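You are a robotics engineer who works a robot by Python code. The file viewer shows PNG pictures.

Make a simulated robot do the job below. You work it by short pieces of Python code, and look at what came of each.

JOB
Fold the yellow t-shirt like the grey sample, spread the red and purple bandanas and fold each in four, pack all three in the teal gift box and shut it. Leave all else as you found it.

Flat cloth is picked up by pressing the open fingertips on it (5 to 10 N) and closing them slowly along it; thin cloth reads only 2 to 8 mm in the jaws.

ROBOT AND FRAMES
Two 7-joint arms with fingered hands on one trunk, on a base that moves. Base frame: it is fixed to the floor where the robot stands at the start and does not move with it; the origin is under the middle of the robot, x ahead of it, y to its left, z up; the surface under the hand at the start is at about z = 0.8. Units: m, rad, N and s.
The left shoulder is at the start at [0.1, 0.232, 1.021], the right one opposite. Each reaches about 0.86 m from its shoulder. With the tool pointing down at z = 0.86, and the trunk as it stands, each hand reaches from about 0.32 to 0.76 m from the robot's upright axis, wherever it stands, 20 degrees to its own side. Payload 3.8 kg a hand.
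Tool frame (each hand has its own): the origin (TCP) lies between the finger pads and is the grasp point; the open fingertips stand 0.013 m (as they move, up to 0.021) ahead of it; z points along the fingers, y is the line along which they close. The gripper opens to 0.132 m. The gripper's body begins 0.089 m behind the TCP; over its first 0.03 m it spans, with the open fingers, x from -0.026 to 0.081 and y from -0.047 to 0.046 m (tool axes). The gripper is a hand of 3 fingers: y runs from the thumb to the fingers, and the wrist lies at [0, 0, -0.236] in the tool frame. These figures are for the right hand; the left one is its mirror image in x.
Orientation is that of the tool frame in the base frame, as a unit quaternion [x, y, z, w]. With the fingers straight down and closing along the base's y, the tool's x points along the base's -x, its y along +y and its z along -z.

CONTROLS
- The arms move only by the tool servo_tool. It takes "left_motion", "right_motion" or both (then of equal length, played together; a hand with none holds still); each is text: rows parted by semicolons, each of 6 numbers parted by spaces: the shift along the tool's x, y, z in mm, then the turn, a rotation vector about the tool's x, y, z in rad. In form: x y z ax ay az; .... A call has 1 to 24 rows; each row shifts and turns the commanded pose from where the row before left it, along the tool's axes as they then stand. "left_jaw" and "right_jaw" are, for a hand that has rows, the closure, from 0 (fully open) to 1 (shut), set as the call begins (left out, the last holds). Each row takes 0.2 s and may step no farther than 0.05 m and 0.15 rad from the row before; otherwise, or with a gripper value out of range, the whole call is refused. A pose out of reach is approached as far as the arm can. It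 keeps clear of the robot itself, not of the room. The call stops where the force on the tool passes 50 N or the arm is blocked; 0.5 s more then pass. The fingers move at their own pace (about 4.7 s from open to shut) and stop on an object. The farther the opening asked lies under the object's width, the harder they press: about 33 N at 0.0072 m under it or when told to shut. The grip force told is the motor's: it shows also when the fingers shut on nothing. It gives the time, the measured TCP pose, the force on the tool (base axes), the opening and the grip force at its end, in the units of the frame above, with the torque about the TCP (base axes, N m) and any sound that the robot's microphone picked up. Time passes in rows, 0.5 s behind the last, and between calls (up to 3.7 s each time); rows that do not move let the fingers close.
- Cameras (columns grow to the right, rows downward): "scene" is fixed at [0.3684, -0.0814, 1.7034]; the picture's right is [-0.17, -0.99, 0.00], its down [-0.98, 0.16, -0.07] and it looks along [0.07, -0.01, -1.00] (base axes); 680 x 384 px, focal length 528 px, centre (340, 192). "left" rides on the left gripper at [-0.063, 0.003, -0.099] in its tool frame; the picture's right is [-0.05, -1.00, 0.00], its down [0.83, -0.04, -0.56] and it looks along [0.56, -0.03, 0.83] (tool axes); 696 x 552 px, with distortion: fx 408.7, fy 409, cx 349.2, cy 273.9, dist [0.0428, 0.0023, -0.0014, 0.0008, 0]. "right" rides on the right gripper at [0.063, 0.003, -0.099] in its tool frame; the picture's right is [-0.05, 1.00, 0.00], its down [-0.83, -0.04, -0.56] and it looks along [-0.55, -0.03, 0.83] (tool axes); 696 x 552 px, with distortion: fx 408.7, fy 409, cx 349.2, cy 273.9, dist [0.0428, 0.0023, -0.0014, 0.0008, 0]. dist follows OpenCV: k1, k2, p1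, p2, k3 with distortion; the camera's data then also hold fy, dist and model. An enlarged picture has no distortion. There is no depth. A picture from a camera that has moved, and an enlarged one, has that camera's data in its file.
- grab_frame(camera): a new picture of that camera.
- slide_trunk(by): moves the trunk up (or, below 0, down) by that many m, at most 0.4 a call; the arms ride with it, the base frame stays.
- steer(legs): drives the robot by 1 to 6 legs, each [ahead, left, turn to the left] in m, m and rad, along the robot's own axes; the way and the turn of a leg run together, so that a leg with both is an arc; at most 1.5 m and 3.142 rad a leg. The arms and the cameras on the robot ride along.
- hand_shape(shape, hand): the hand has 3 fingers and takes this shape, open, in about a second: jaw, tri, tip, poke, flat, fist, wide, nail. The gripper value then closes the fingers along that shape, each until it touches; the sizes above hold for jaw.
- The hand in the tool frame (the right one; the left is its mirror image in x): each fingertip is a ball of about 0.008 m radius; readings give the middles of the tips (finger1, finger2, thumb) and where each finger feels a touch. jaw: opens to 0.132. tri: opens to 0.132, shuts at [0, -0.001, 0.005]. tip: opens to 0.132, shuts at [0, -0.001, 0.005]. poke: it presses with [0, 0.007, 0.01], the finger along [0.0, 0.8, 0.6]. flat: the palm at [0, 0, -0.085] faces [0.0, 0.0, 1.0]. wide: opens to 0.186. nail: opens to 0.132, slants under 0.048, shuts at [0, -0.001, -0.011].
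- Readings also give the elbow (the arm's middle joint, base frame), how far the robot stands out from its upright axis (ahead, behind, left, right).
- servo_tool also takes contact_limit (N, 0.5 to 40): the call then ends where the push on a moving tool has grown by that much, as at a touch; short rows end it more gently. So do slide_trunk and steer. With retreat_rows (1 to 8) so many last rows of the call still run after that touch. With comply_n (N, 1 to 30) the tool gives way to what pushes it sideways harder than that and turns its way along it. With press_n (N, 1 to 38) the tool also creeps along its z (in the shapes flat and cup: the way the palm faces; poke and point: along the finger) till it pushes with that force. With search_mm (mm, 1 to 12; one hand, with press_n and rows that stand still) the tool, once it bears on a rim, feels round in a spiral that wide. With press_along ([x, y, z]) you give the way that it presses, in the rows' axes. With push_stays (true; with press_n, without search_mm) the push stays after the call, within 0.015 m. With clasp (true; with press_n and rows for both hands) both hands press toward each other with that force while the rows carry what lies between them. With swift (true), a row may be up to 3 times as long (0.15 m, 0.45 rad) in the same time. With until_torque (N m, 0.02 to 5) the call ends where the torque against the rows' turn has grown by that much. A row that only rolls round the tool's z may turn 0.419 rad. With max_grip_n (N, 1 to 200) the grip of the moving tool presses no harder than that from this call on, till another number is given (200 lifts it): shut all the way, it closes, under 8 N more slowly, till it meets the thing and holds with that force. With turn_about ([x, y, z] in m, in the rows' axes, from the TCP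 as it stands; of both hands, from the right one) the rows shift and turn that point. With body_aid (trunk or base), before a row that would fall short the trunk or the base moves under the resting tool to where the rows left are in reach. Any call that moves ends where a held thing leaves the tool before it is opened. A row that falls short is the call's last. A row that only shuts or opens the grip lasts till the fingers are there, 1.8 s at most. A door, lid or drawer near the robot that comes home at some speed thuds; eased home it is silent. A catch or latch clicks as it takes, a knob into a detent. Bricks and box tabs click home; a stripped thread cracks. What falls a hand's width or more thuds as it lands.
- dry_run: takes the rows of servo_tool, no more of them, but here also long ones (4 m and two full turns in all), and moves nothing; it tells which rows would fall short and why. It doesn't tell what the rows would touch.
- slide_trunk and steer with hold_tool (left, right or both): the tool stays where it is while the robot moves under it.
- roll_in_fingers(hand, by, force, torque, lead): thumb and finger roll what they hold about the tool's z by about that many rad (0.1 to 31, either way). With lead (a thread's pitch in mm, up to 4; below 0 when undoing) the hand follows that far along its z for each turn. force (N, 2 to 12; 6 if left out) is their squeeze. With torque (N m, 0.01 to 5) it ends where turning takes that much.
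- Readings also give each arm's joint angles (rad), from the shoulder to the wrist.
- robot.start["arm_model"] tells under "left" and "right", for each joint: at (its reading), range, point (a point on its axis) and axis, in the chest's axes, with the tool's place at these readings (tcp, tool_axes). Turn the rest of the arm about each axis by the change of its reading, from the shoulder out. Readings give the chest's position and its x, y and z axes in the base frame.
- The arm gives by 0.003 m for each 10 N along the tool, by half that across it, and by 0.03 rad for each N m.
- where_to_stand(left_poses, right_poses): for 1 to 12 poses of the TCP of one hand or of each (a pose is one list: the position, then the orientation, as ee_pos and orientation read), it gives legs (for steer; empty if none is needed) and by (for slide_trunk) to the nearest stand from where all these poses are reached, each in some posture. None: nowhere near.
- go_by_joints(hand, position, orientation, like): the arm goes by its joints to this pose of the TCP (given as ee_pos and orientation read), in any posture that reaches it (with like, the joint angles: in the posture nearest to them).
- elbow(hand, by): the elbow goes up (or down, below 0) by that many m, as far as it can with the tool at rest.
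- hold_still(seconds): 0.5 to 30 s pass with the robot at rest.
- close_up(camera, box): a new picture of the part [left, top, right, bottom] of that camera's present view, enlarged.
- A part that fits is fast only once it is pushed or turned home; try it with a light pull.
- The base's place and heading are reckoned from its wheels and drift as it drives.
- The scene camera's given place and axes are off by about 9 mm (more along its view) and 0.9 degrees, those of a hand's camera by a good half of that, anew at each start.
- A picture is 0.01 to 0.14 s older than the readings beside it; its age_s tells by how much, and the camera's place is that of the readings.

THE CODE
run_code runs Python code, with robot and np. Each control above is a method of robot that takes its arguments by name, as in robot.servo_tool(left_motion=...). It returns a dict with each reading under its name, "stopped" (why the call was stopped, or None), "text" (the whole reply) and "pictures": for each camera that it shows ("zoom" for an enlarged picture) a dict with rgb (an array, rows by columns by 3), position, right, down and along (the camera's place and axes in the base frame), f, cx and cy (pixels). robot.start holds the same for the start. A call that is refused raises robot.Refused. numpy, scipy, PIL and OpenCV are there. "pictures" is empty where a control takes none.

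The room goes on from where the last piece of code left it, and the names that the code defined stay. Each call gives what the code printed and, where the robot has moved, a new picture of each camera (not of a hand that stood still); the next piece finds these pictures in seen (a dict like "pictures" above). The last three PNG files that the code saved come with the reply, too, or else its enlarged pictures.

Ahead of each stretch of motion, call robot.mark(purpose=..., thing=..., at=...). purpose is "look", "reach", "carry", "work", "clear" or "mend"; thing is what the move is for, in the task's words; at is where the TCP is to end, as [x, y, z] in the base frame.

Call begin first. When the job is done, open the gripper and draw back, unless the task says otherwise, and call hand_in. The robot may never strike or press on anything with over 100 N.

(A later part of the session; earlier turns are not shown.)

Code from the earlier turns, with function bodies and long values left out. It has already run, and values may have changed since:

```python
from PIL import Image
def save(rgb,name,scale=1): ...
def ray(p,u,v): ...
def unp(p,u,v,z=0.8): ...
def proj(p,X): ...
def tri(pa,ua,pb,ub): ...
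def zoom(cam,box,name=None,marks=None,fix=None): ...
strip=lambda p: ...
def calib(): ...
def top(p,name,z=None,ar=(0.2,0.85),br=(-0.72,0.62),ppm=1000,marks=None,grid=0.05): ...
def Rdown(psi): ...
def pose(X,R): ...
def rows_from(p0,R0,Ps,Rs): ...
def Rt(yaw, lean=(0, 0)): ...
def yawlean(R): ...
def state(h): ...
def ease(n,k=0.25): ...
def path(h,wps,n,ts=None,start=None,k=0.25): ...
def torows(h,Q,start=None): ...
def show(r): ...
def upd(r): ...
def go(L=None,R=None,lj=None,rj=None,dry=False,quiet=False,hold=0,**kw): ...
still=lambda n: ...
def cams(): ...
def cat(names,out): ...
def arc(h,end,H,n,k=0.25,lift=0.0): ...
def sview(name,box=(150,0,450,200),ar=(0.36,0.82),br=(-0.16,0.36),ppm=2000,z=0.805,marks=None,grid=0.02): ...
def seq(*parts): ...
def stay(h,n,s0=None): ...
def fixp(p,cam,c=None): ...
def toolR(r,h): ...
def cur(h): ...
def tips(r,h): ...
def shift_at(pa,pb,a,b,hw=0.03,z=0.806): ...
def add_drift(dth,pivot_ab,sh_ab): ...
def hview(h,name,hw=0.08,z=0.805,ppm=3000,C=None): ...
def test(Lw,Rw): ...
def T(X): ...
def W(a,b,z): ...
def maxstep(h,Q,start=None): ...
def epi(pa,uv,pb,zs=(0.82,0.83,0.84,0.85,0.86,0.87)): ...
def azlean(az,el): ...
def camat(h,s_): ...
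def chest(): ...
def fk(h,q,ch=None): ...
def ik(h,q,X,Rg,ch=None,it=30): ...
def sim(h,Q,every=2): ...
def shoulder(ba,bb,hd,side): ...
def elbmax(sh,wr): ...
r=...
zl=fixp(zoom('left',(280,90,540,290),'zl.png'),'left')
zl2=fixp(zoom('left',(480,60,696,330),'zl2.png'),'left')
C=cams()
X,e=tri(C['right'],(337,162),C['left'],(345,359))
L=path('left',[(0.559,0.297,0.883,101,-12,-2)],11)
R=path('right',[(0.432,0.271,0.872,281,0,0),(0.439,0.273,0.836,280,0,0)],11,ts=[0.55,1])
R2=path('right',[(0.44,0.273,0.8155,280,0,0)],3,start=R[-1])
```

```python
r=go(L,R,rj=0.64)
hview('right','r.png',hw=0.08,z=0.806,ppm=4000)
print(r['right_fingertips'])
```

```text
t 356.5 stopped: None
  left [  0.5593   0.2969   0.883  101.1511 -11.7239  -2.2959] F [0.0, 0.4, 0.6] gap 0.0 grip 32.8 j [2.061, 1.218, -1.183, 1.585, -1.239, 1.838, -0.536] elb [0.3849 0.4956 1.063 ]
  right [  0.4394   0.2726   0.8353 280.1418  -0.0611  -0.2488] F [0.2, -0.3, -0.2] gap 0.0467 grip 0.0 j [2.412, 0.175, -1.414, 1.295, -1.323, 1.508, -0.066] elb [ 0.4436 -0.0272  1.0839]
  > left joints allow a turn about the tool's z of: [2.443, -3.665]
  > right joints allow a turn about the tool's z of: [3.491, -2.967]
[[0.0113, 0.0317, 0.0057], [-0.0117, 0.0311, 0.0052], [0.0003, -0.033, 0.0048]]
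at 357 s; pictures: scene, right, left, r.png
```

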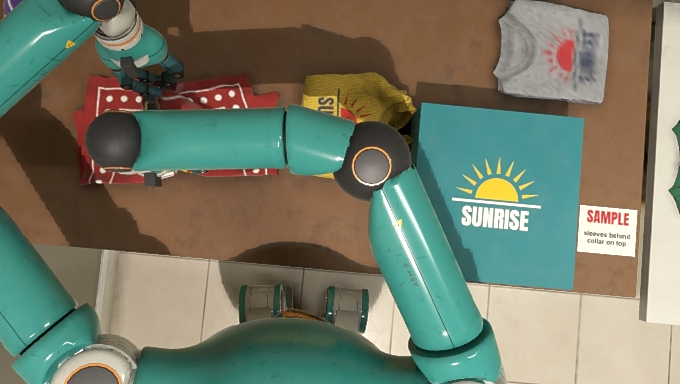

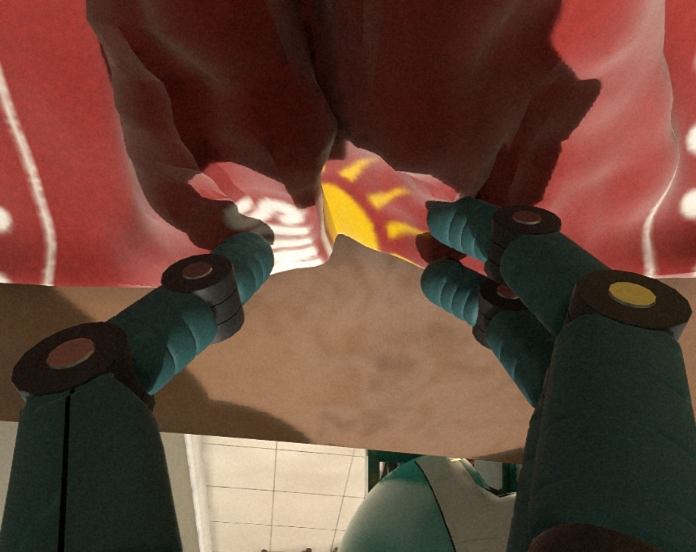

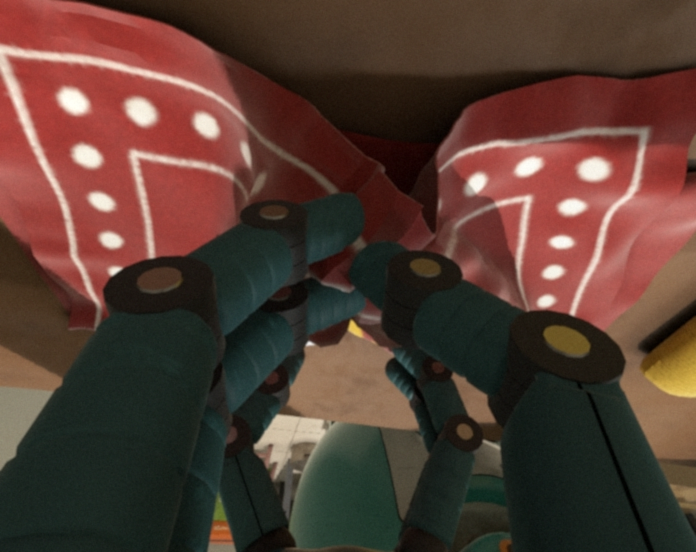

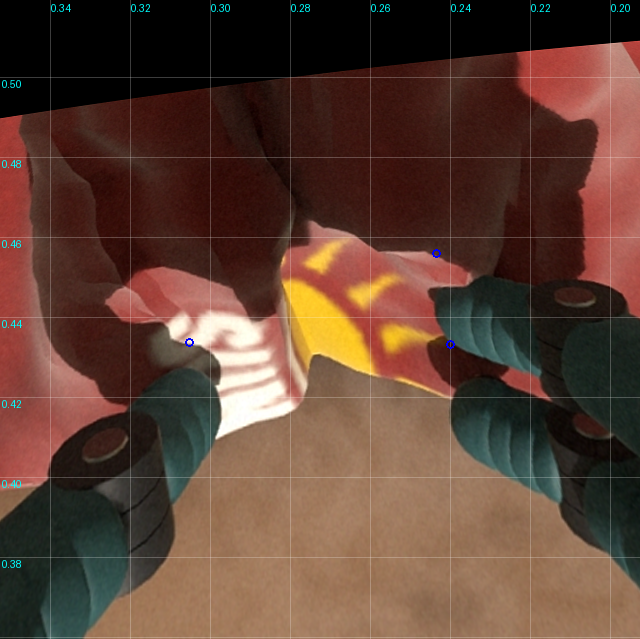

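```python
robot.mark(purpose='mend',thing='red bandana',at=list(W(0.446,0.274,0.814)))
R=path('right',[(0.446,0.274,0.8165,280,0,0)],4)
t=go(None,R,dry=True)
if 'every row' in t:
    r=go(None,R,quiet=True)
    r=go(None,still(3),press_n=7,quiet=True); print(state('right'),r['right_force'])
    r=go(None,still(10),rj=1,press_n=7,quiet=True); print(state('right'),r['right_grasp_force'],r['right_fingertips'],r['right_finger_gap'])
```

```text
every row is in reach
right fingertips at the last pose, as now bent (base frame): [[0.511, 0.113, 0.811], [0.488, 0.116, 0.812], [0.505, 0.179, 0.813]]
[  0.4464   0.2738   0.8129 280.1418   0.076   -0.3352] [0.5, -0.8, 8.3]
[  0.4466   0.2739   0.8124 280.1418  -0.0864  -0.1371] 33.3 [[0.0123, 0.0082, 0.0036], [-0.0121, 0.0075, 0.0052], [-0.0003, -0.0073, 0.0027]] 0.0032
at 364 s; pictures: scene, right
```

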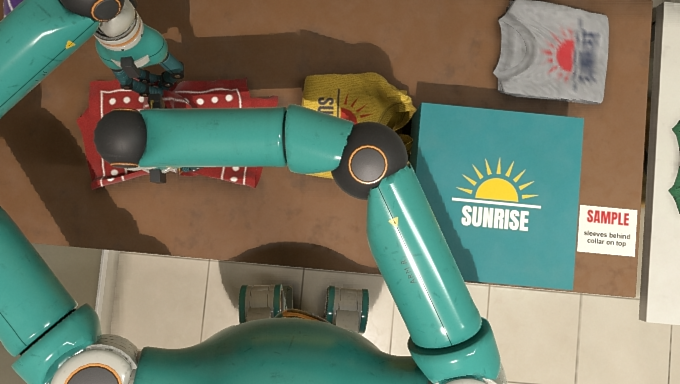

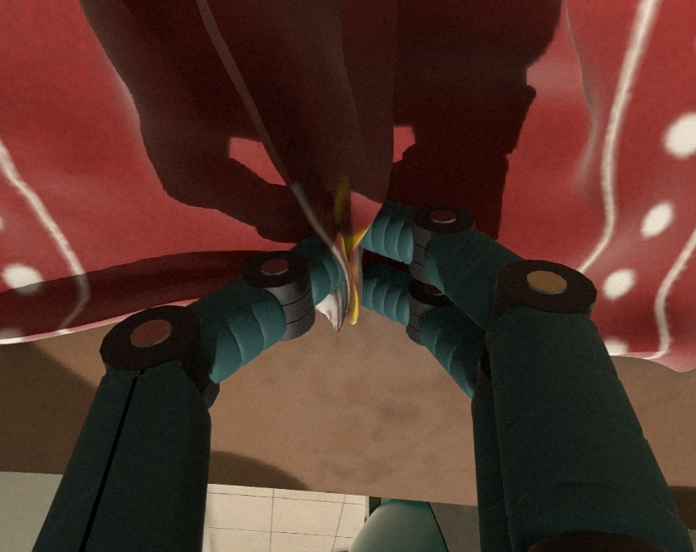

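```python
robot.mark(purpose='mend',thing='red bandana',at=list(W(0.444,0.273,0.875)))
R=path('right',[(0.444,0.273,0.878,280,15,3)],6)
t=go(None,R,dry=True)
if 'every row' in t:
    r=go(None,R)
    C=cams(); Image.fromarray(C['left']['rgb']).save('l0.png')
    zl=fixp(zoom('left',(280,60,540,270),'zl.png'),'left')
```

```text
every row is in reach
right fingertips at the last pose, as now bent (base frame): [[0.511, 0.136, 0.874], [0.489, 0.139, 0.866], [0.501, 0.154, 0.871]]
t 365.9 stopped: None
  left [  0.5595   0.297    0.8827 101.1511 -11.7239  -2.2959] F [0.3, 0.5, 0.7] gap 0.0 grip 32.9 j [2.061, 1.218, -1.183, 1.585, -1.241, 1.838, -0.536] elb [0.3849 0.4956 1.063 ]
  right [  0.4437   0.2733   0.8747 279.7475  15.0534   3.2419] F [0.3, -0.2, 0.0] gap 0.0029 grip 32.5 j [2.541, 0.225, -1.431, 1.494, -1.471, 1.47, 0.127] elb [ 0.4332 -0.0354  1.1281]
  > right joints allow a turn about the tool's z of: [2.967, -3.142]
at 366 s; pictures: scene, right, l0.png, zl.png
```

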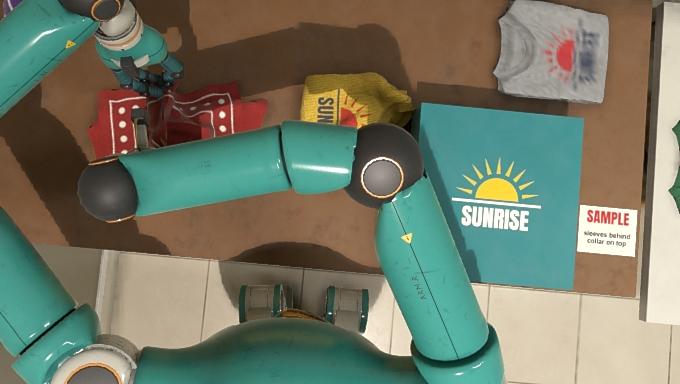

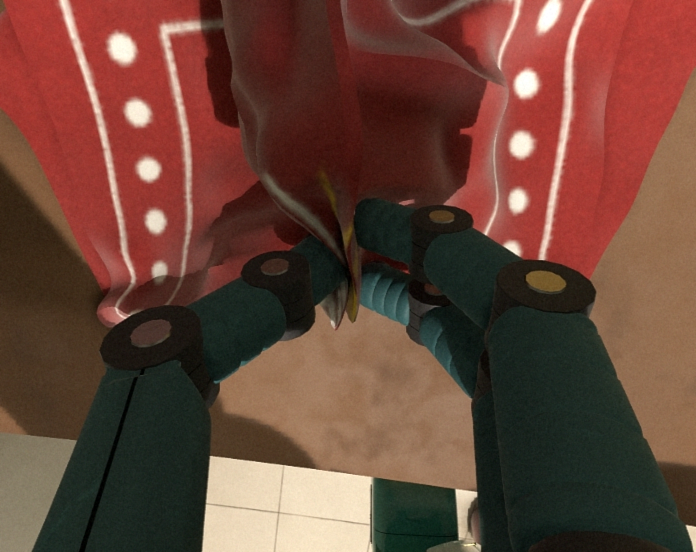

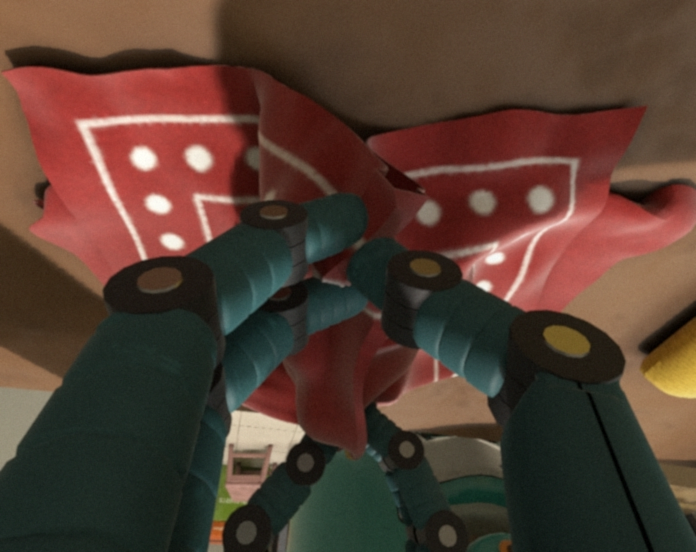

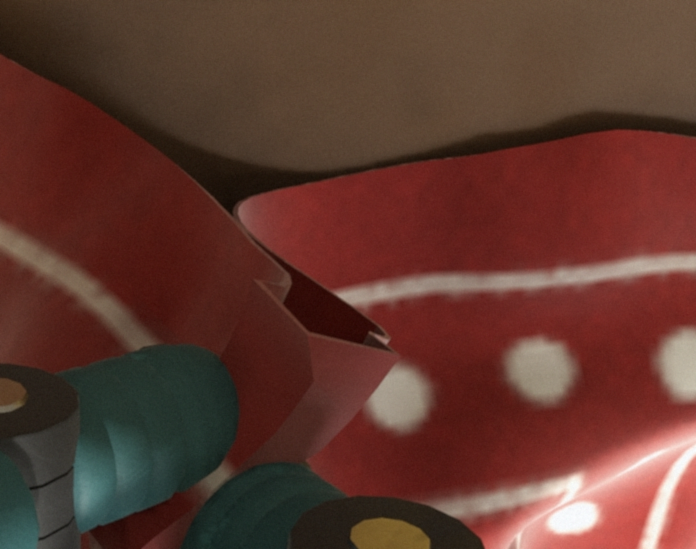

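```python
robot.mark(purpose='mend',thing='red bandana',at=list(W(0.556,0.297,0.865)))
L=path('left',[(0.556,0.297,0.868,101,-6,0)],6,k=0.2)
R=path('right',[(0.44,0.272,0.86,280,10,2)],6,k=0.2)
t=go(L,R,dry=True)
if 'every row' in t:
    r=go(L,R,lj=0.78,rj=0.78)
    sview('s.png',box=(40,40,340,230),ar=(0.36,0.66),br=(0.04,0.56),ppm=1900)
    C=cams(); top(C['left'],'l.png',z=0.803,ar=(0.42,0.66),br=(0.1,0.5),ppm=2400,grid=0.02)
```

```text
every row is in reach
left fingertips at the last pose, as now bent (base frame): [[0.626, 0.14, 0.861], [0.602, 0.141, 0.866], [0.614, 0.132, 0.864]]
right fingertips at the last pose, as now bent (base frame): [[0.507, 0.136, 0.858], [0.484, 0.138, 0.853], [0.497, 0.153, 0.857]]
t 367.6 stopped: None
  left [  0.5559   0.2975   0.8677 101.1681  -6.2552   0.0535] F [0.0, 0.4, 0.4] gap 0.0294 grip 0.1 j [2.039, 1.26, -1.185, 1.717, -1.321, 1.763, -0.473] elb [0.3748 0.5066 1.0609]
  right [  0.4393   0.2717   0.8593 280.2356   9.8622   1.6567] F [0.4, -0.1, -0.2] gap 0.0301 grip 0.1 j [2.496, 0.211, -1.424, 1.44, -1.422, 1.48, 0.068] elb [ 0.4377 -0.0329  1.113 ]
  > left joints allow a turn about the tool's z of: [2.443, -3.491]
  > right joints allow a turn about the tool's z of: [2.967, -2.967]
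at 368 s; pictures: scene, right, left, s.png, l.png
```

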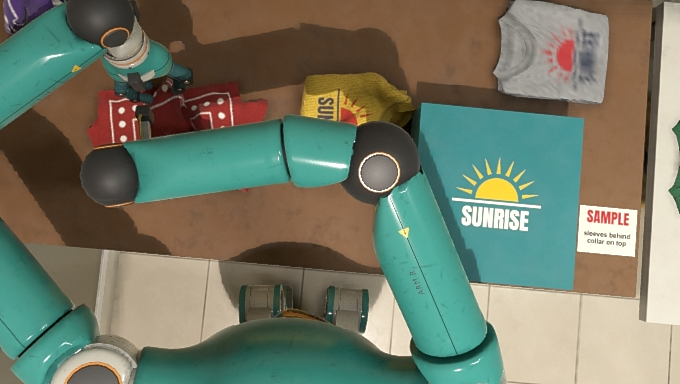

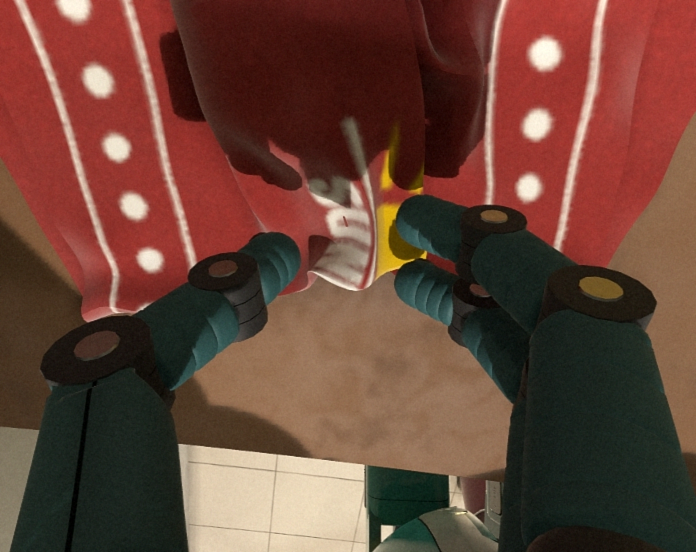

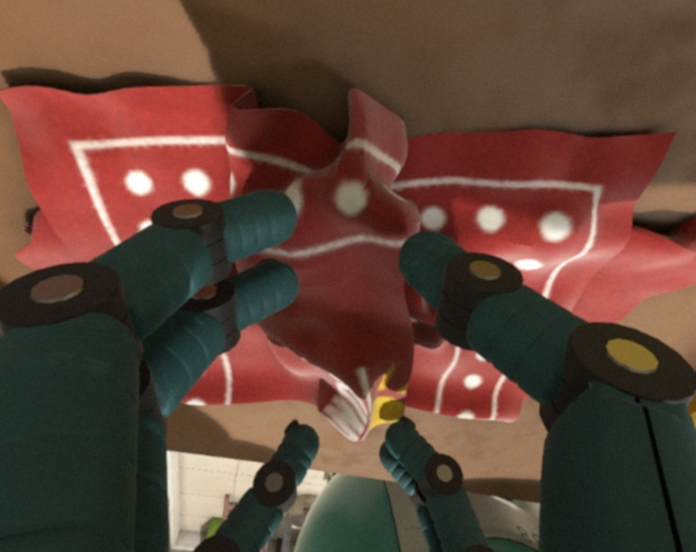

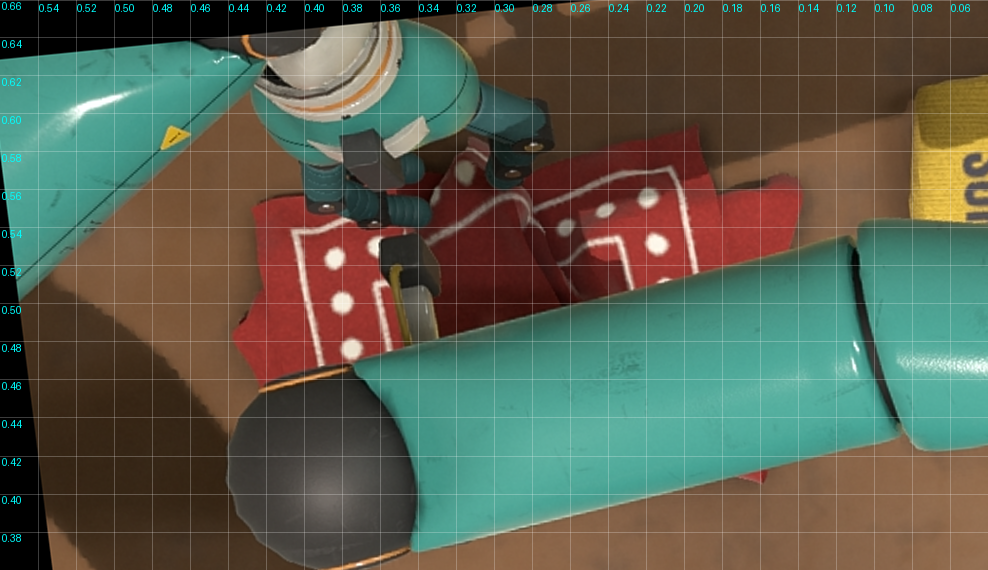

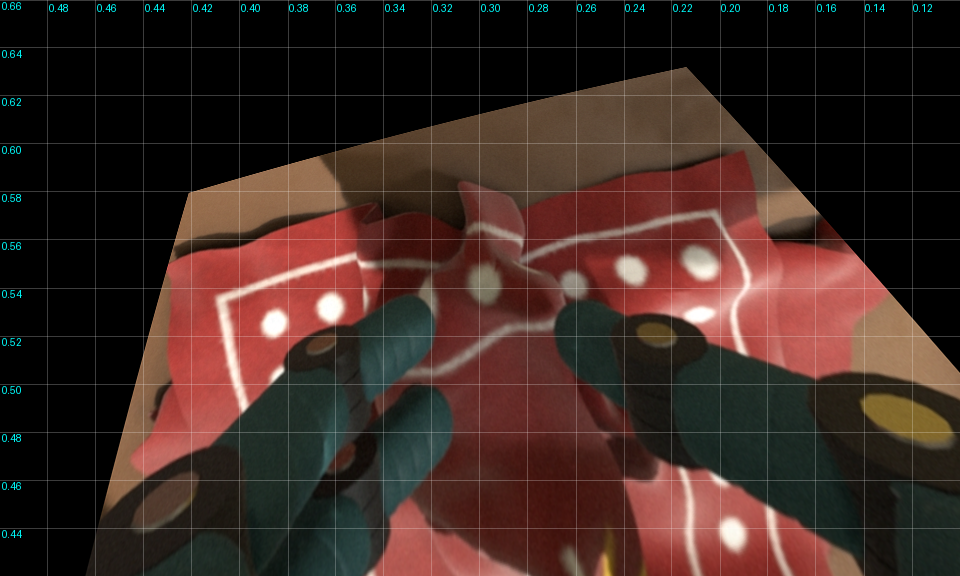

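```python
robot.mark(purpose='mend',thing='red bandana',at=list(W(0.527,0.405,0.84)))
L=path('left',[(0.555,0.305,0.895,110,-3,0),(0.54,0.385,0.885,160,0,0),(0.528,0.405,0.842,188,0,0)],14,ts=[0.2,0.62,1])
R=path('right',[(0.443,0.268,0.895,272,8,0),(0.515,0.21,0.89,222,2,0),(0.562,0.2035,0.837,194,0,0)],14,ts=[0.2,0.62,1])
print(maxstep('left',L),maxstep('right',R))
t=go(L,R,dry=True)
if 'every row' in t:
    r=go(L,R,lj=0.825,rj=0.825,swift=True)
    hview('left','l.png',hw=0.07,z=0.803,ppm=4000); hview('right','r.png',hw=0.07,z=0.803,ppm=4000)
    cat(['l.png','r.png'],'c.png')
```

```text
(np.float64(21.567897440408977), np.float64(0.21254942954522366)) (np.float64(24.74508031912606), np.float64(0.2151652620661616))
every row is in reach
left fingertips at the last pose, as now bent (base frame): [[0.595, 0.265, 0.837], [0.592, 0.241, 0.837], [0.64, 0.247, 0.838]]
right fingertips at the last pose, as now bent (base frame): [[0.572, 0.035, 0.832], [0.573, 0.059, 0.832], [0.62, 0.046, 0.833]]
t 370.8 stopped: None
  left [  0.5281   0.4046   0.8418 187.711    0.2219   0.1281] F [0.0, 0.3, 0.3] gap 0.023 grip 0.0 j [1.939, 1.614, -1.234, 1.899, -1.372, 1.571, 0.833] elb [0.2836 0.5719 1.0719]
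  right [  0.562    0.203    0.8372 194.118   -0.099    0.0577] F [0.3, -0.3, -0.3] gap 0.0237 grip 0.0 j [2.405, 0.356, -1.553, 1.152, -1.239, 1.471, 1.087] elb [ 0.4642 -0.0816  1.0929]
  > left joints allow a turn about the tool's z of: [3.84, -2.094]
  > right joints allow a turn about the tool's z of: [2.443, -4.014]
at 371 s; pictures: scene, right, left, l.png, r.png, c.png
```

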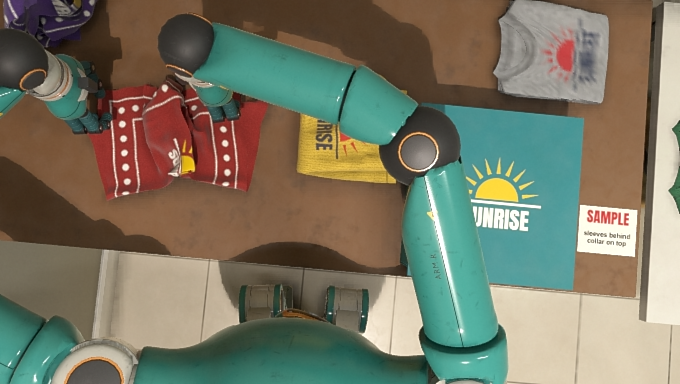

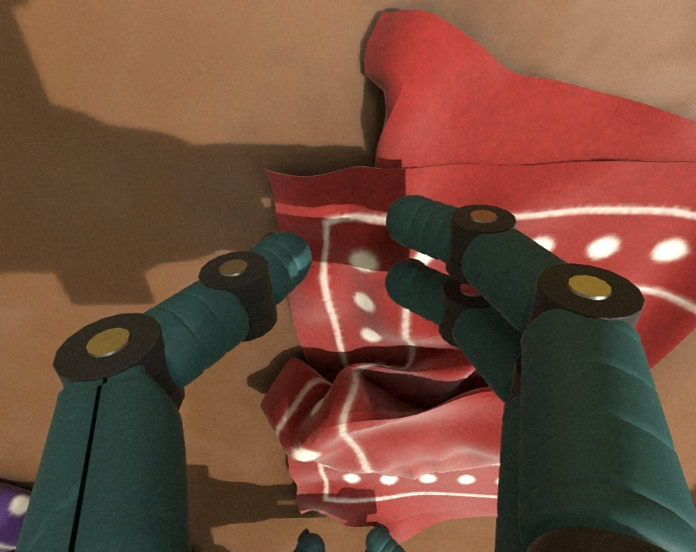

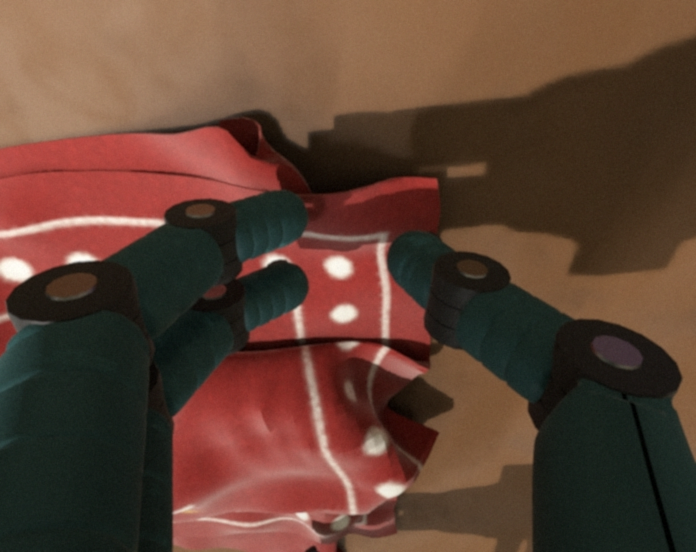

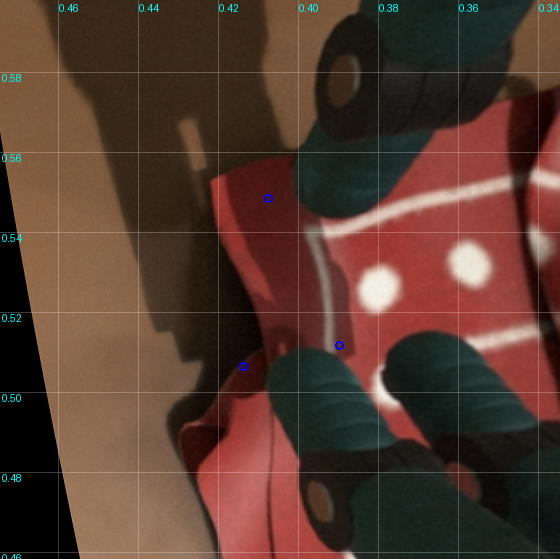

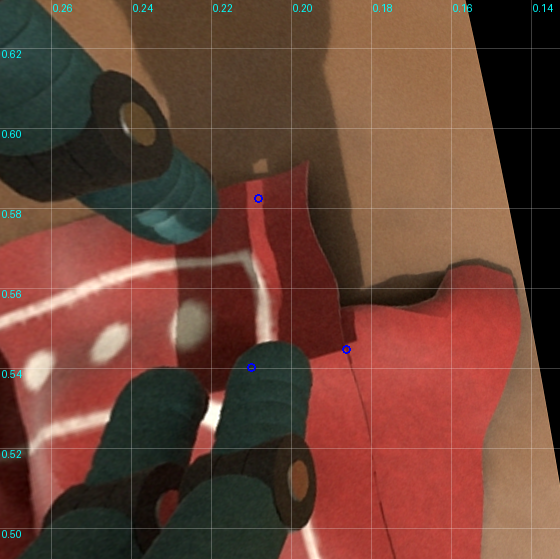

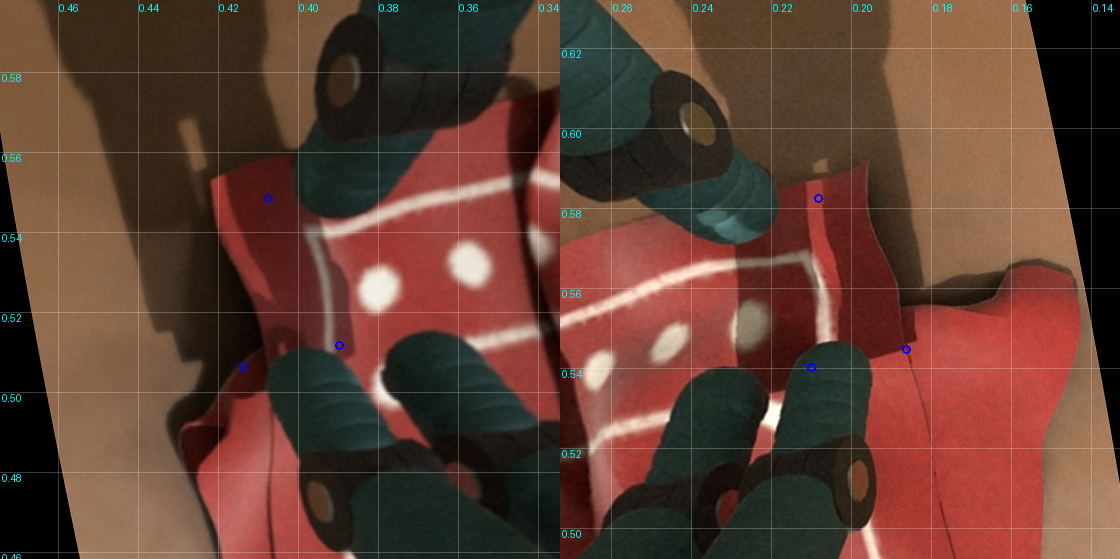

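```python
robot.mark(purpose='mend',thing='red bandana',at=list(W(0.53,0.40,0.82)))
L=path('left',[(0.530,0.400,0.820,194,0,0)],7)
R=path('right',[(0.564,0.211,0.829,166,0,0),(0.564,0.212,0.8155,162,0,0)],7,ts=[0.7,1])
print(maxstep('right',R))
t=go(L,R,dry=True)
if 'every row' in t:
    r=go(L,R,quiet=True)
    r=go(still(3),still(3),press_n=7,quiet=True); print(state('left'),state('right'),r['left_force'],r['right_force'])
    hview('left','l.png',hw=0.06,z=0.803,ppm=4000); hview('right','r.png',hw=0.06,z=0.803,ppm=4000)
    cat(['l.png','r.png'],'c.png')
```

```text
(np.float64(7.823170712696994), np.float64(0.1497017367968722))
every row is in reach
left fingertips at the last pose, as now bent (base frame): [[0.597, 0.258, 0.815], [0.598, 0.234, 0.815], [0.637, 0.245, 0.816]]
right fingertips at the last pose, as now bent (base frame): [[0.577, 0.056, 0.811], [0.59, 0.076, 0.811], [0.617, 0.043, 0.812]]
[  0.5301   0.4001   0.8179 194.118   -0.099    0.0577] [  0.5636   0.2125   0.8127 161.8764   0.       0.    ] [-0.3, 1.1, 8.3] [0.2, -0.2, 6.6]
at 374 s; pictures: scene, right, left, l.png, r.png, c.png
```

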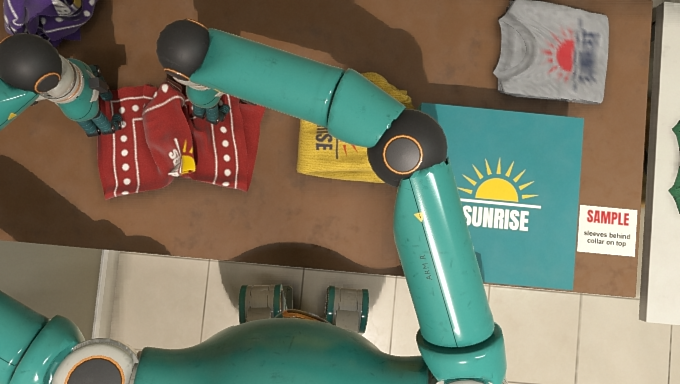

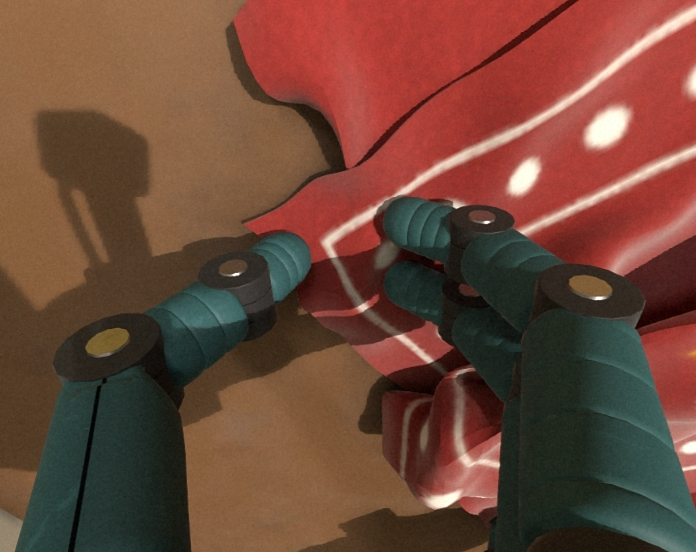

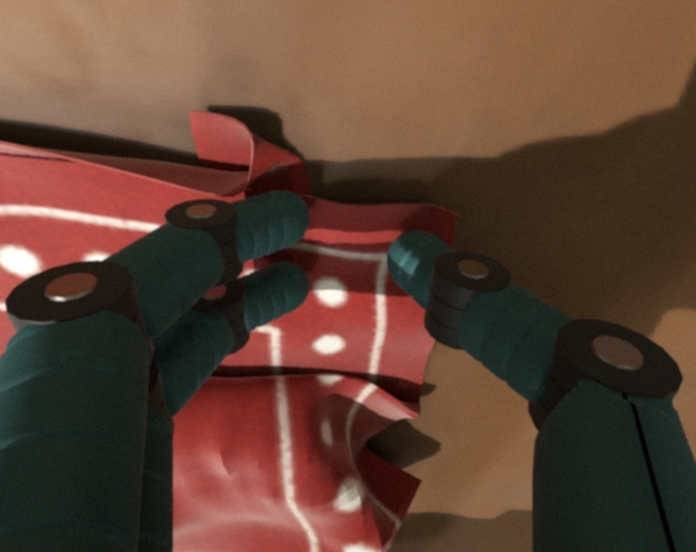

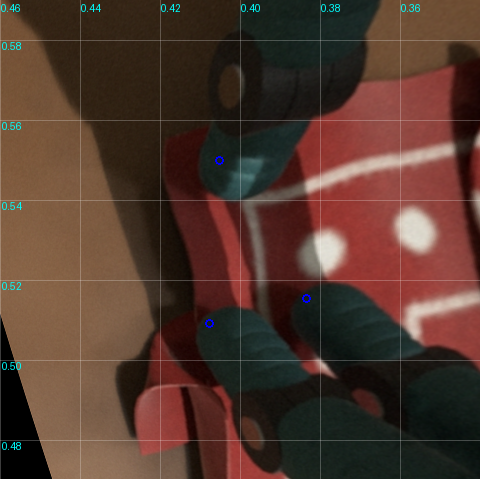

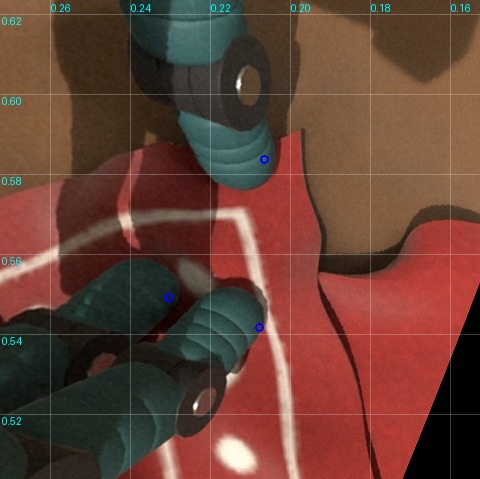

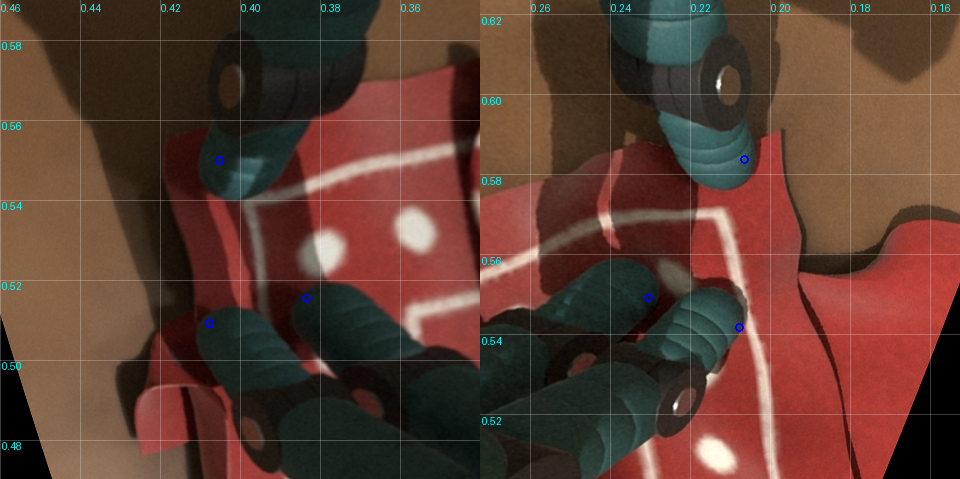

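```python
rows='; '.join(['0 2.2 0 0 0 0']*4+['0 0 0 0 0 0']*3)
r=go(rows,rows,lj=1,rj=1,press_n=7,quiet=True)
print(state('left'),state('right'),r['left_grasp_force'],r['right_grasp_force'],r['left_fingertips'],r['right_fingertips'])
robot.mark(purpose='mend',thing='red bandana',at=list(W(0.52,0.41,0.88)))
L=path('left',[(0.519,0.412,0.885,190,0,0)],6)
R=path('right',[(0.548,0.195,0.88,168,0,0)],6)
r=go(L,R)
```

```text
[  0.5214   0.3979   0.8179 193.9559  -0.0989   0.0578] [  0.555    0.2158   0.8135 161.8764   0.0038   0.162 ] 32.8 22.8 [[-0.0114, 0.0042, 0.0049], [0.012, 0.0063, 0.0043], [0.0002, -0.0045, 0.0038]] [[0.0122, 0.0028, 0.0051], [-0.0114, 0.0015, 0.0063], [0.0004, -0.0097, 0.0044]]
t 377.3 stopped: None
  left [  0.5193   0.4123   0.8824 190.4707  -0.1579  -0.0363] F [0.4, 0.1, 0.0] gap 0.0 grip 33.0 j [1.976, 1.644, -1.162, 1.881, -1.316, 1.676, 0.86] elb [0.2745 0.5744 1.0809]
  right [  0.5487   0.1942   0.8766 167.9315   0.2358   0.25  ] F [0.4, -0.2, -0.1] gap 0.0 grip 3.1 j [2.48, 0.414, -1.55, 1.23, -1.182, 1.497, 1.578] elb [ 0.4597 -0.0952  1.122 ]
  > left joints allow a turn about the tool's z of: [3.84, -2.094]
  > right joints allow a turn about the tool's z of: [1.92, -4.538]
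at 377 s; pictures: scene, right, left
```

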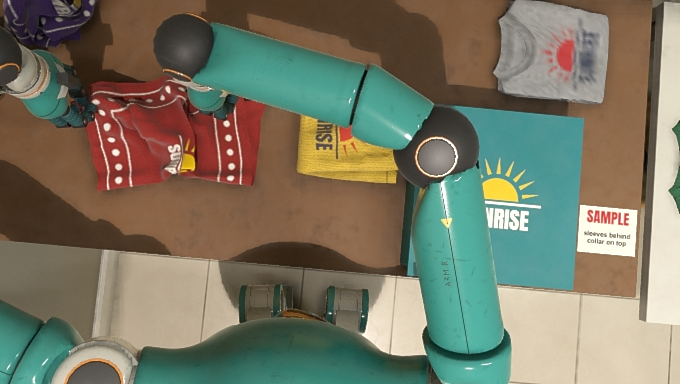

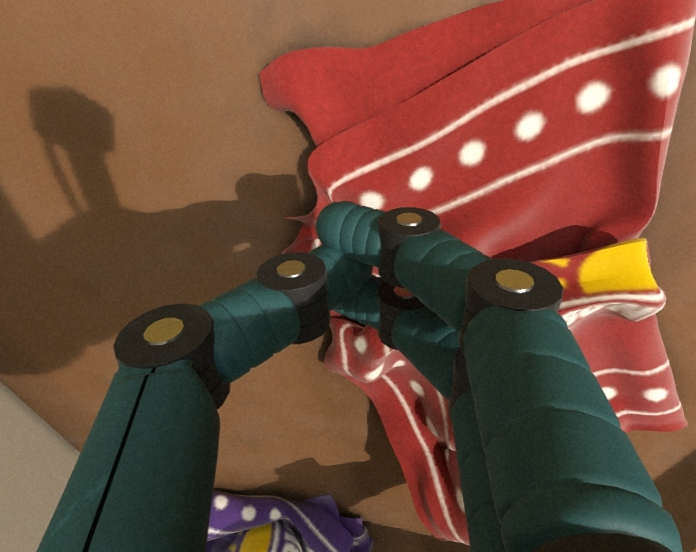

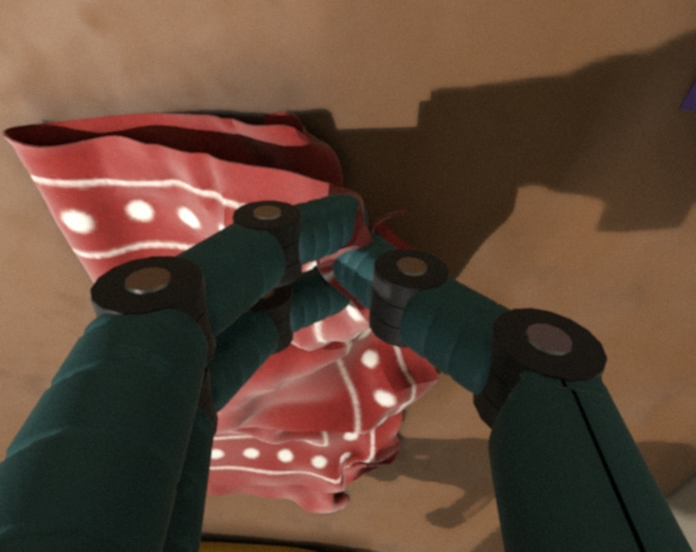

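```python
zl=fixp(zoom('left',(240,380,460,552),'zl.png'),'left')
zr=fixp(zoom('right',(220,100,480,360),'zr.png'),'right')
C=cams(); top(C['right'],'r.png',z=0.805,ar=(0.48,0.62),br=(0.13,0.29),ppm=5000,grid=0.02)
```

```text
at 377 s; pictures: zl.png, zr.png, r.png
```

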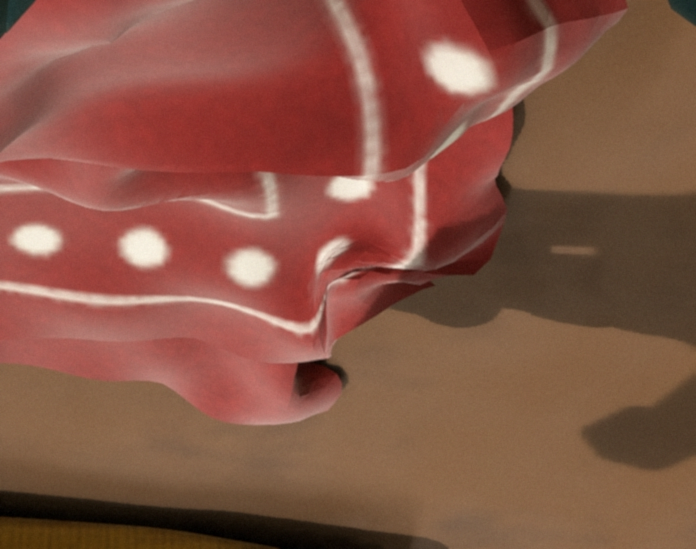

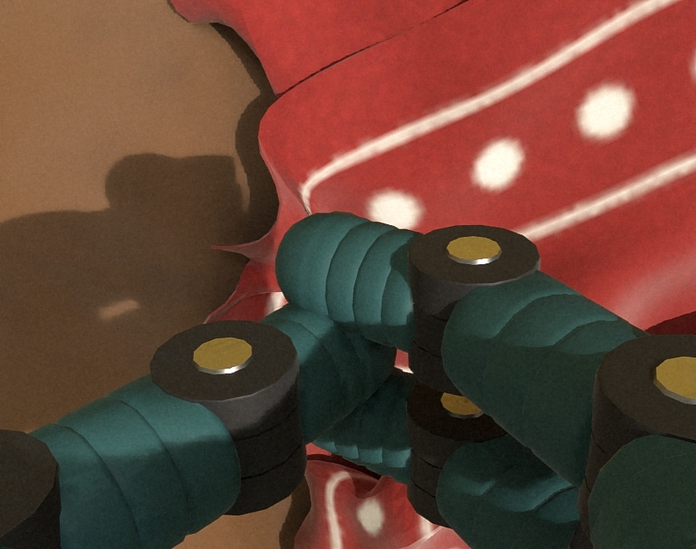

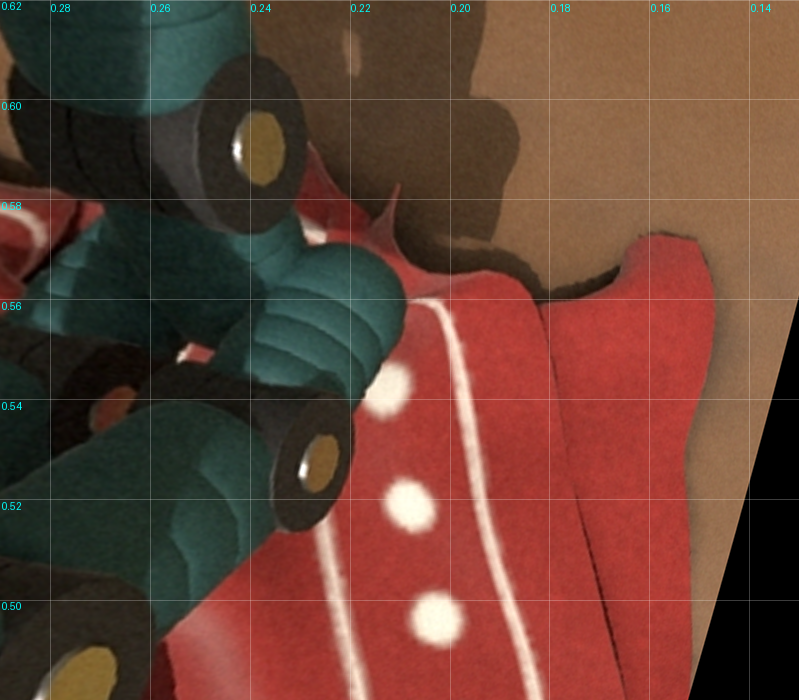

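```python
for n,a_,b_ in [('tip',(432,285),(214,247)),('line knee',(315,330),(303,192)),('shoulder',(330,355),(260,130)),('edge pt',(475,274),(207,322)),('dot2',(250,267),(395,208)),('dot3',(145,247),(498,165)),('dot4',(35,240),(606,111))]:
    X,e=tri(zl,a_,zr,b_); print(n,T(X).round(3),round(e,4))
for uv in [(335,250),(350,188),(410,265),(500,215),(512,130)]:
    print(uv,[T(unp(zl,*uv,z)).round(3) for z in (0.803,0.815)])
print(T(zl['position']),T(zr['position']))
```

```text
tip [0.583 0.209 0.811] 0.0043
line knee [0.559 0.198 0.819] 0.0031
shoulder [0.565 0.185 0.817] 0.0048
edge pt [0.589 0.223 0.816] 0.0035
dot2 [0.542 0.208 0.813] 0.0021
dot3 [0.52  0.206 0.811] 0.0008
dot4 [0.496 0.201 0.809] 0.0007
(335, 250) [array([0.564, 0.203, 0.803]), array([0.56 , 0.221, 0.815])]
(350, 188) [array([0.562, 0.227, 0.803]), array([0.558, 0.243, 0.815])]
(410, 265) [array([0.582, 0.201, 0.803]), array([0.577, 0.22 , 0.815])]
(500, 215) [array([0.597, 0.225, 0.803]), array([0.59 , 0.242, 0.815])]
(512, 130) [array([0.59 , 0.254, 0.803]), array([0.585, 0.269, 0.815])]
[0.5032 0.4733 0.9797] [0.5317 0.1351 0.9785]
at 377 s; pictures: none, as the robot has not moved
```

```python
robot.mark(purpose='mend',thing='red bandana',at=list(W(0.55,0.385,1.09)))
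L=path('left',[(0.535,0.41,1.0,185,5,0),(0.555,0.385,1.09,180,12,-10)],12)
R=path('right',[(0.565,0.145,0.895,180,0,30)],12)
print(maxstep('left',L),maxstep('right',R))
t=go(L,R,dry=True)
sim('left',L,11)
if 'every row' in t:
    r=go(L,R,rj=0.72)
```

```text
(np.float64(21.800701823565223), np.float64(0.060938821780536584)) (np.float64(5.578440642330077), np.float64(0.05679621466259878))
every row is in reach
left fingertips at the last pose, as now bent (base frame): [[0.638, 0.236, 1.083], [0.629, 0.213, 1.087], [0.641, 0.223, 1.087]]
right fingertips at the last pose, as now bent (base frame): [[0.581, -0.019, 0.887], [0.587, 0.001, 0.899], [0.584, -0.01, 0.895]]
0 [0.52  0.412 0.888] elb [0.272 0.575 1.082] wr [0.52  0.412 1.124] q [ 1.99  1.64 -1.16  1.88 -1.31  1.69  0.86] err 0.0
11 [0.555 0.385 1.09 ] elb [0.305 0.542 1.128] wr [0.506 0.426 1.318] q [ 2.33  1.49 -0.97  1.5  -1.23  1.96  0.65] err 0.0
t 380.2 stopped: None
  left [  0.554    0.3855   1.0898 179.571   11.9171 -10.1615] F [0.2, 0.1, -0.1] gap 0.0 grip 33.3 j [2.325, 1.497, -0.969, 1.504, -1.227, 1.955, 0.644] elb [0.3064 0.5408 1.1281]
  right [  0.5646   0.1451   0.8952 179.771    0.1851  29.6286] F [0.2, -0.5, -0.3] gap 0.039 grip 0.0 j [2.251, 0.892, -1.36, 1.691, -1.232, 1.089, 1.335] elb [ 0.4705 -0.258   1.0869]
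  > left joints allow a turn about the tool's z of: [3.665, -2.269]
  > right joints allow a turn about the tool's z of: [2.443, -4.363]
at 380 s; pictures: scene, right, left
```

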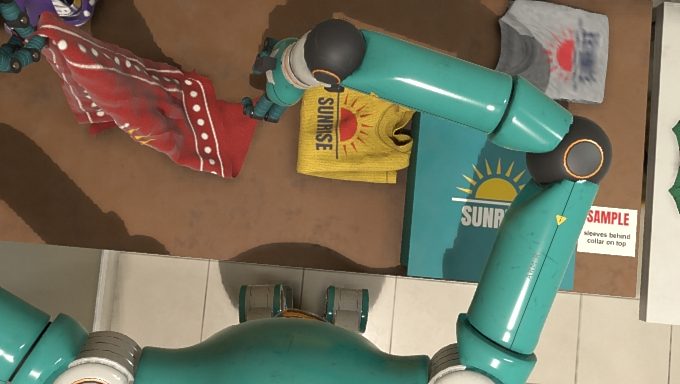

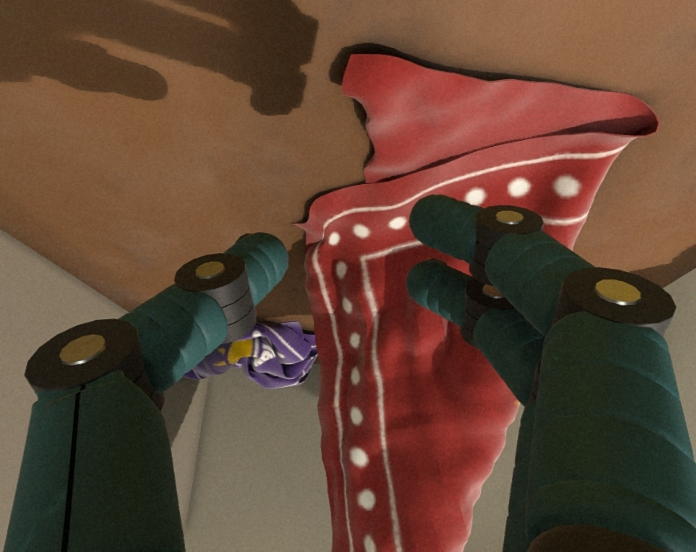

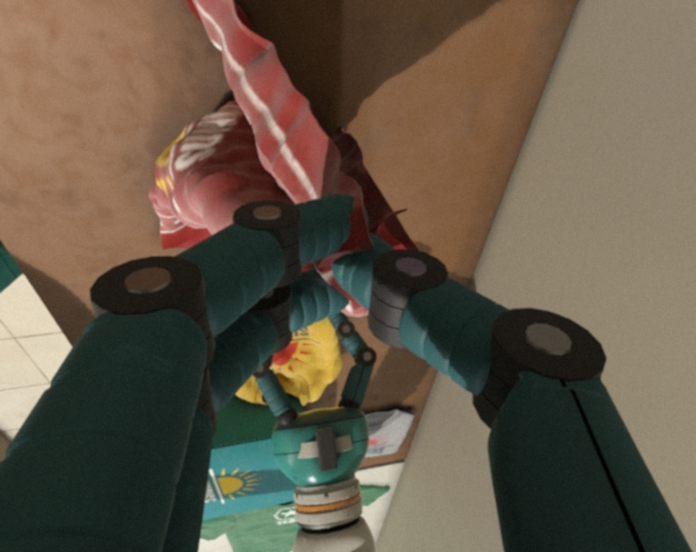

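```python
zs=fixp(zoom('scene',(140,50,280,190),'zs.png'),'scene')
zr=fixp(zoom('right',(250,130,450,330),'zr.png'),'right')
```

```text
at 381 s; pictures: zs.png, zr.png
```

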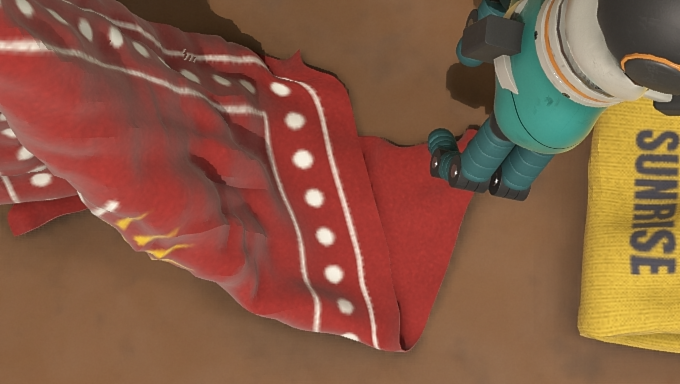

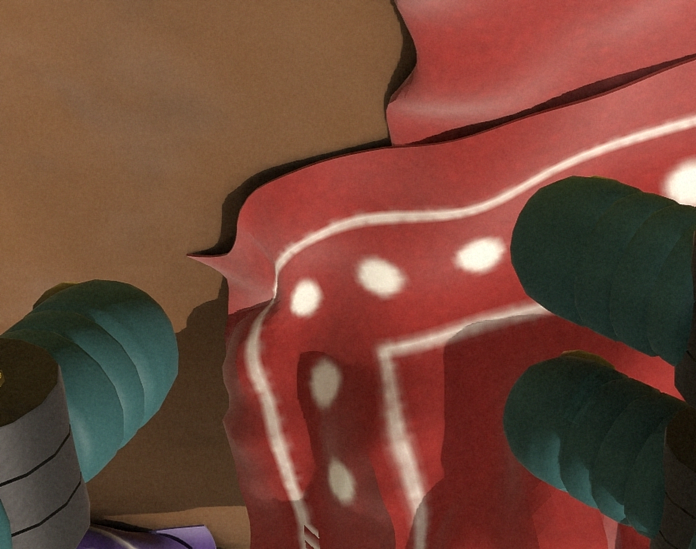

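```python
P={}
for n,a_,b_ in [('tip',(299,49),(188,256)),('cdot',(279,88),(306,298)),('dot2',(295,120),(380,276)),('dot3',(303,158),(480,255)),('fdot2',(247,85),(325,380)),('fdot3',(220,79),(342,482)),('inner corner',(265,110),(382,350)),('cross',(358,137),(392,145)),('shoulder',(345,86),(247,190))]:
    X,e=tri(zs,a_,zr,b_); P[n]=T(X); print(n,T(X).round(3),round(e,4))
```

```text
tip [0.608 0.269 0.802] 0.0038
cdot [0.58  0.275 0.811] 0.0037
dot2 [0.561 0.263 0.814] 0.0023
dot3 [0.538 0.255 0.815] 0.0017
fdot2 [0.576 0.29  0.826] 0.0035
fdot3 [0.573 0.299 0.85 ] 0.0031
inner corner [0.562 0.278 0.825] 0.0039
cross [0.557 0.225 0.806] 0.0007
shoulder [0.588 0.236 0.807] 0.0005
at 381 s; pictures: none, as the robot has not moved
```

```python
robot.mark(purpose='mend',thing='red bandana',at=list(W(0.55,0.35,1.29)))
L=path('left',[(0.55,0.35,1.29,180,32,-14)],11)
R=path('right',[(0.555,0.17,0.955,180,0,58)],11)
print(maxstep('left',L),maxstep('right',R))
t=go(L,R,dry=True)
sim('left',L,10); sim('right',R,10)
if 'every row' in t:
    r=go(L,R,rj=0.68)
```

```text
(np.float64(22.4644096294561), np.float64(0.03938222949504002)) (np.float64(7.238086763779501), np.float64(0.05470310777277649))
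every row is in reach
left fingertips at the last pose, as now bent (base frame): [[0.626, 0.202, 1.282], [0.616, 0.18, 1.286], [0.627, 0.19, 1.289]]
right fingertips at the last pose, as now bent (base frame): [[0.553, 0.021, 0.942], [0.557, 0.034, 0.963], [0.608, 0.012, 0.953]]
0 [0.554 0.384 1.096] elb [0.305 0.541 1.13 ] wr [0.503 0.426 1.323] q [ 2.34  1.49 -0.96  1.5  -1.23  1.96  0.65] err 0.0001
10 [0.55 0.35 1.29] elb [0.301 0.481 1.223] wr [0.426 0.404 1.484] q [ 2.85  1.29 -1.08  1.13 -1.37  2.01  0.6 ] err 0.0001
0 [0.564 0.146 0.897] elb [ 0.473 -0.259  1.086] wr [0.564 0.026 1.101] q [ 2.25  0.9  -1.35  1.7  -1.23  1.08  1.33] err 0.0
10 [0.555 0.17  0.955] elb [ 0.461 -0.312  1.042] wr [ 0.555 -0.03   1.08 ] q [ 2.04  1.03 -1.16  1.85 -1.16  0.71  1.23] err 0.0
t 383.6 stopped: None
  left [  0.5507   0.3507   1.2896 180.068   32.1564 -14.0737] F [0.0, 0.0, -1.0] gap 0.0 grip 33.4 j [2.827, 1.29, -1.044, 1.136, -1.384, 2.014, 0.6] elb [0.3055 0.4793 1.2209]
  right [  0.5553   0.1691   0.9547 180.0968  -0.3637  57.8166] F [0.2, -0.4, -0.7] gap 0.0422 grip 0.0 j [2.033, 1.026, -1.154, 1.841, -1.152, 0.719, 1.22] elb [ 0.4589 -0.3141  1.0409]
  > left joints allow a turn about the tool's z of: [3.491, -2.269]
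  > right joints allow a turn about the tool's z of: [3.316, -4.189]
at 384 s; pictures: scene, right, left
```

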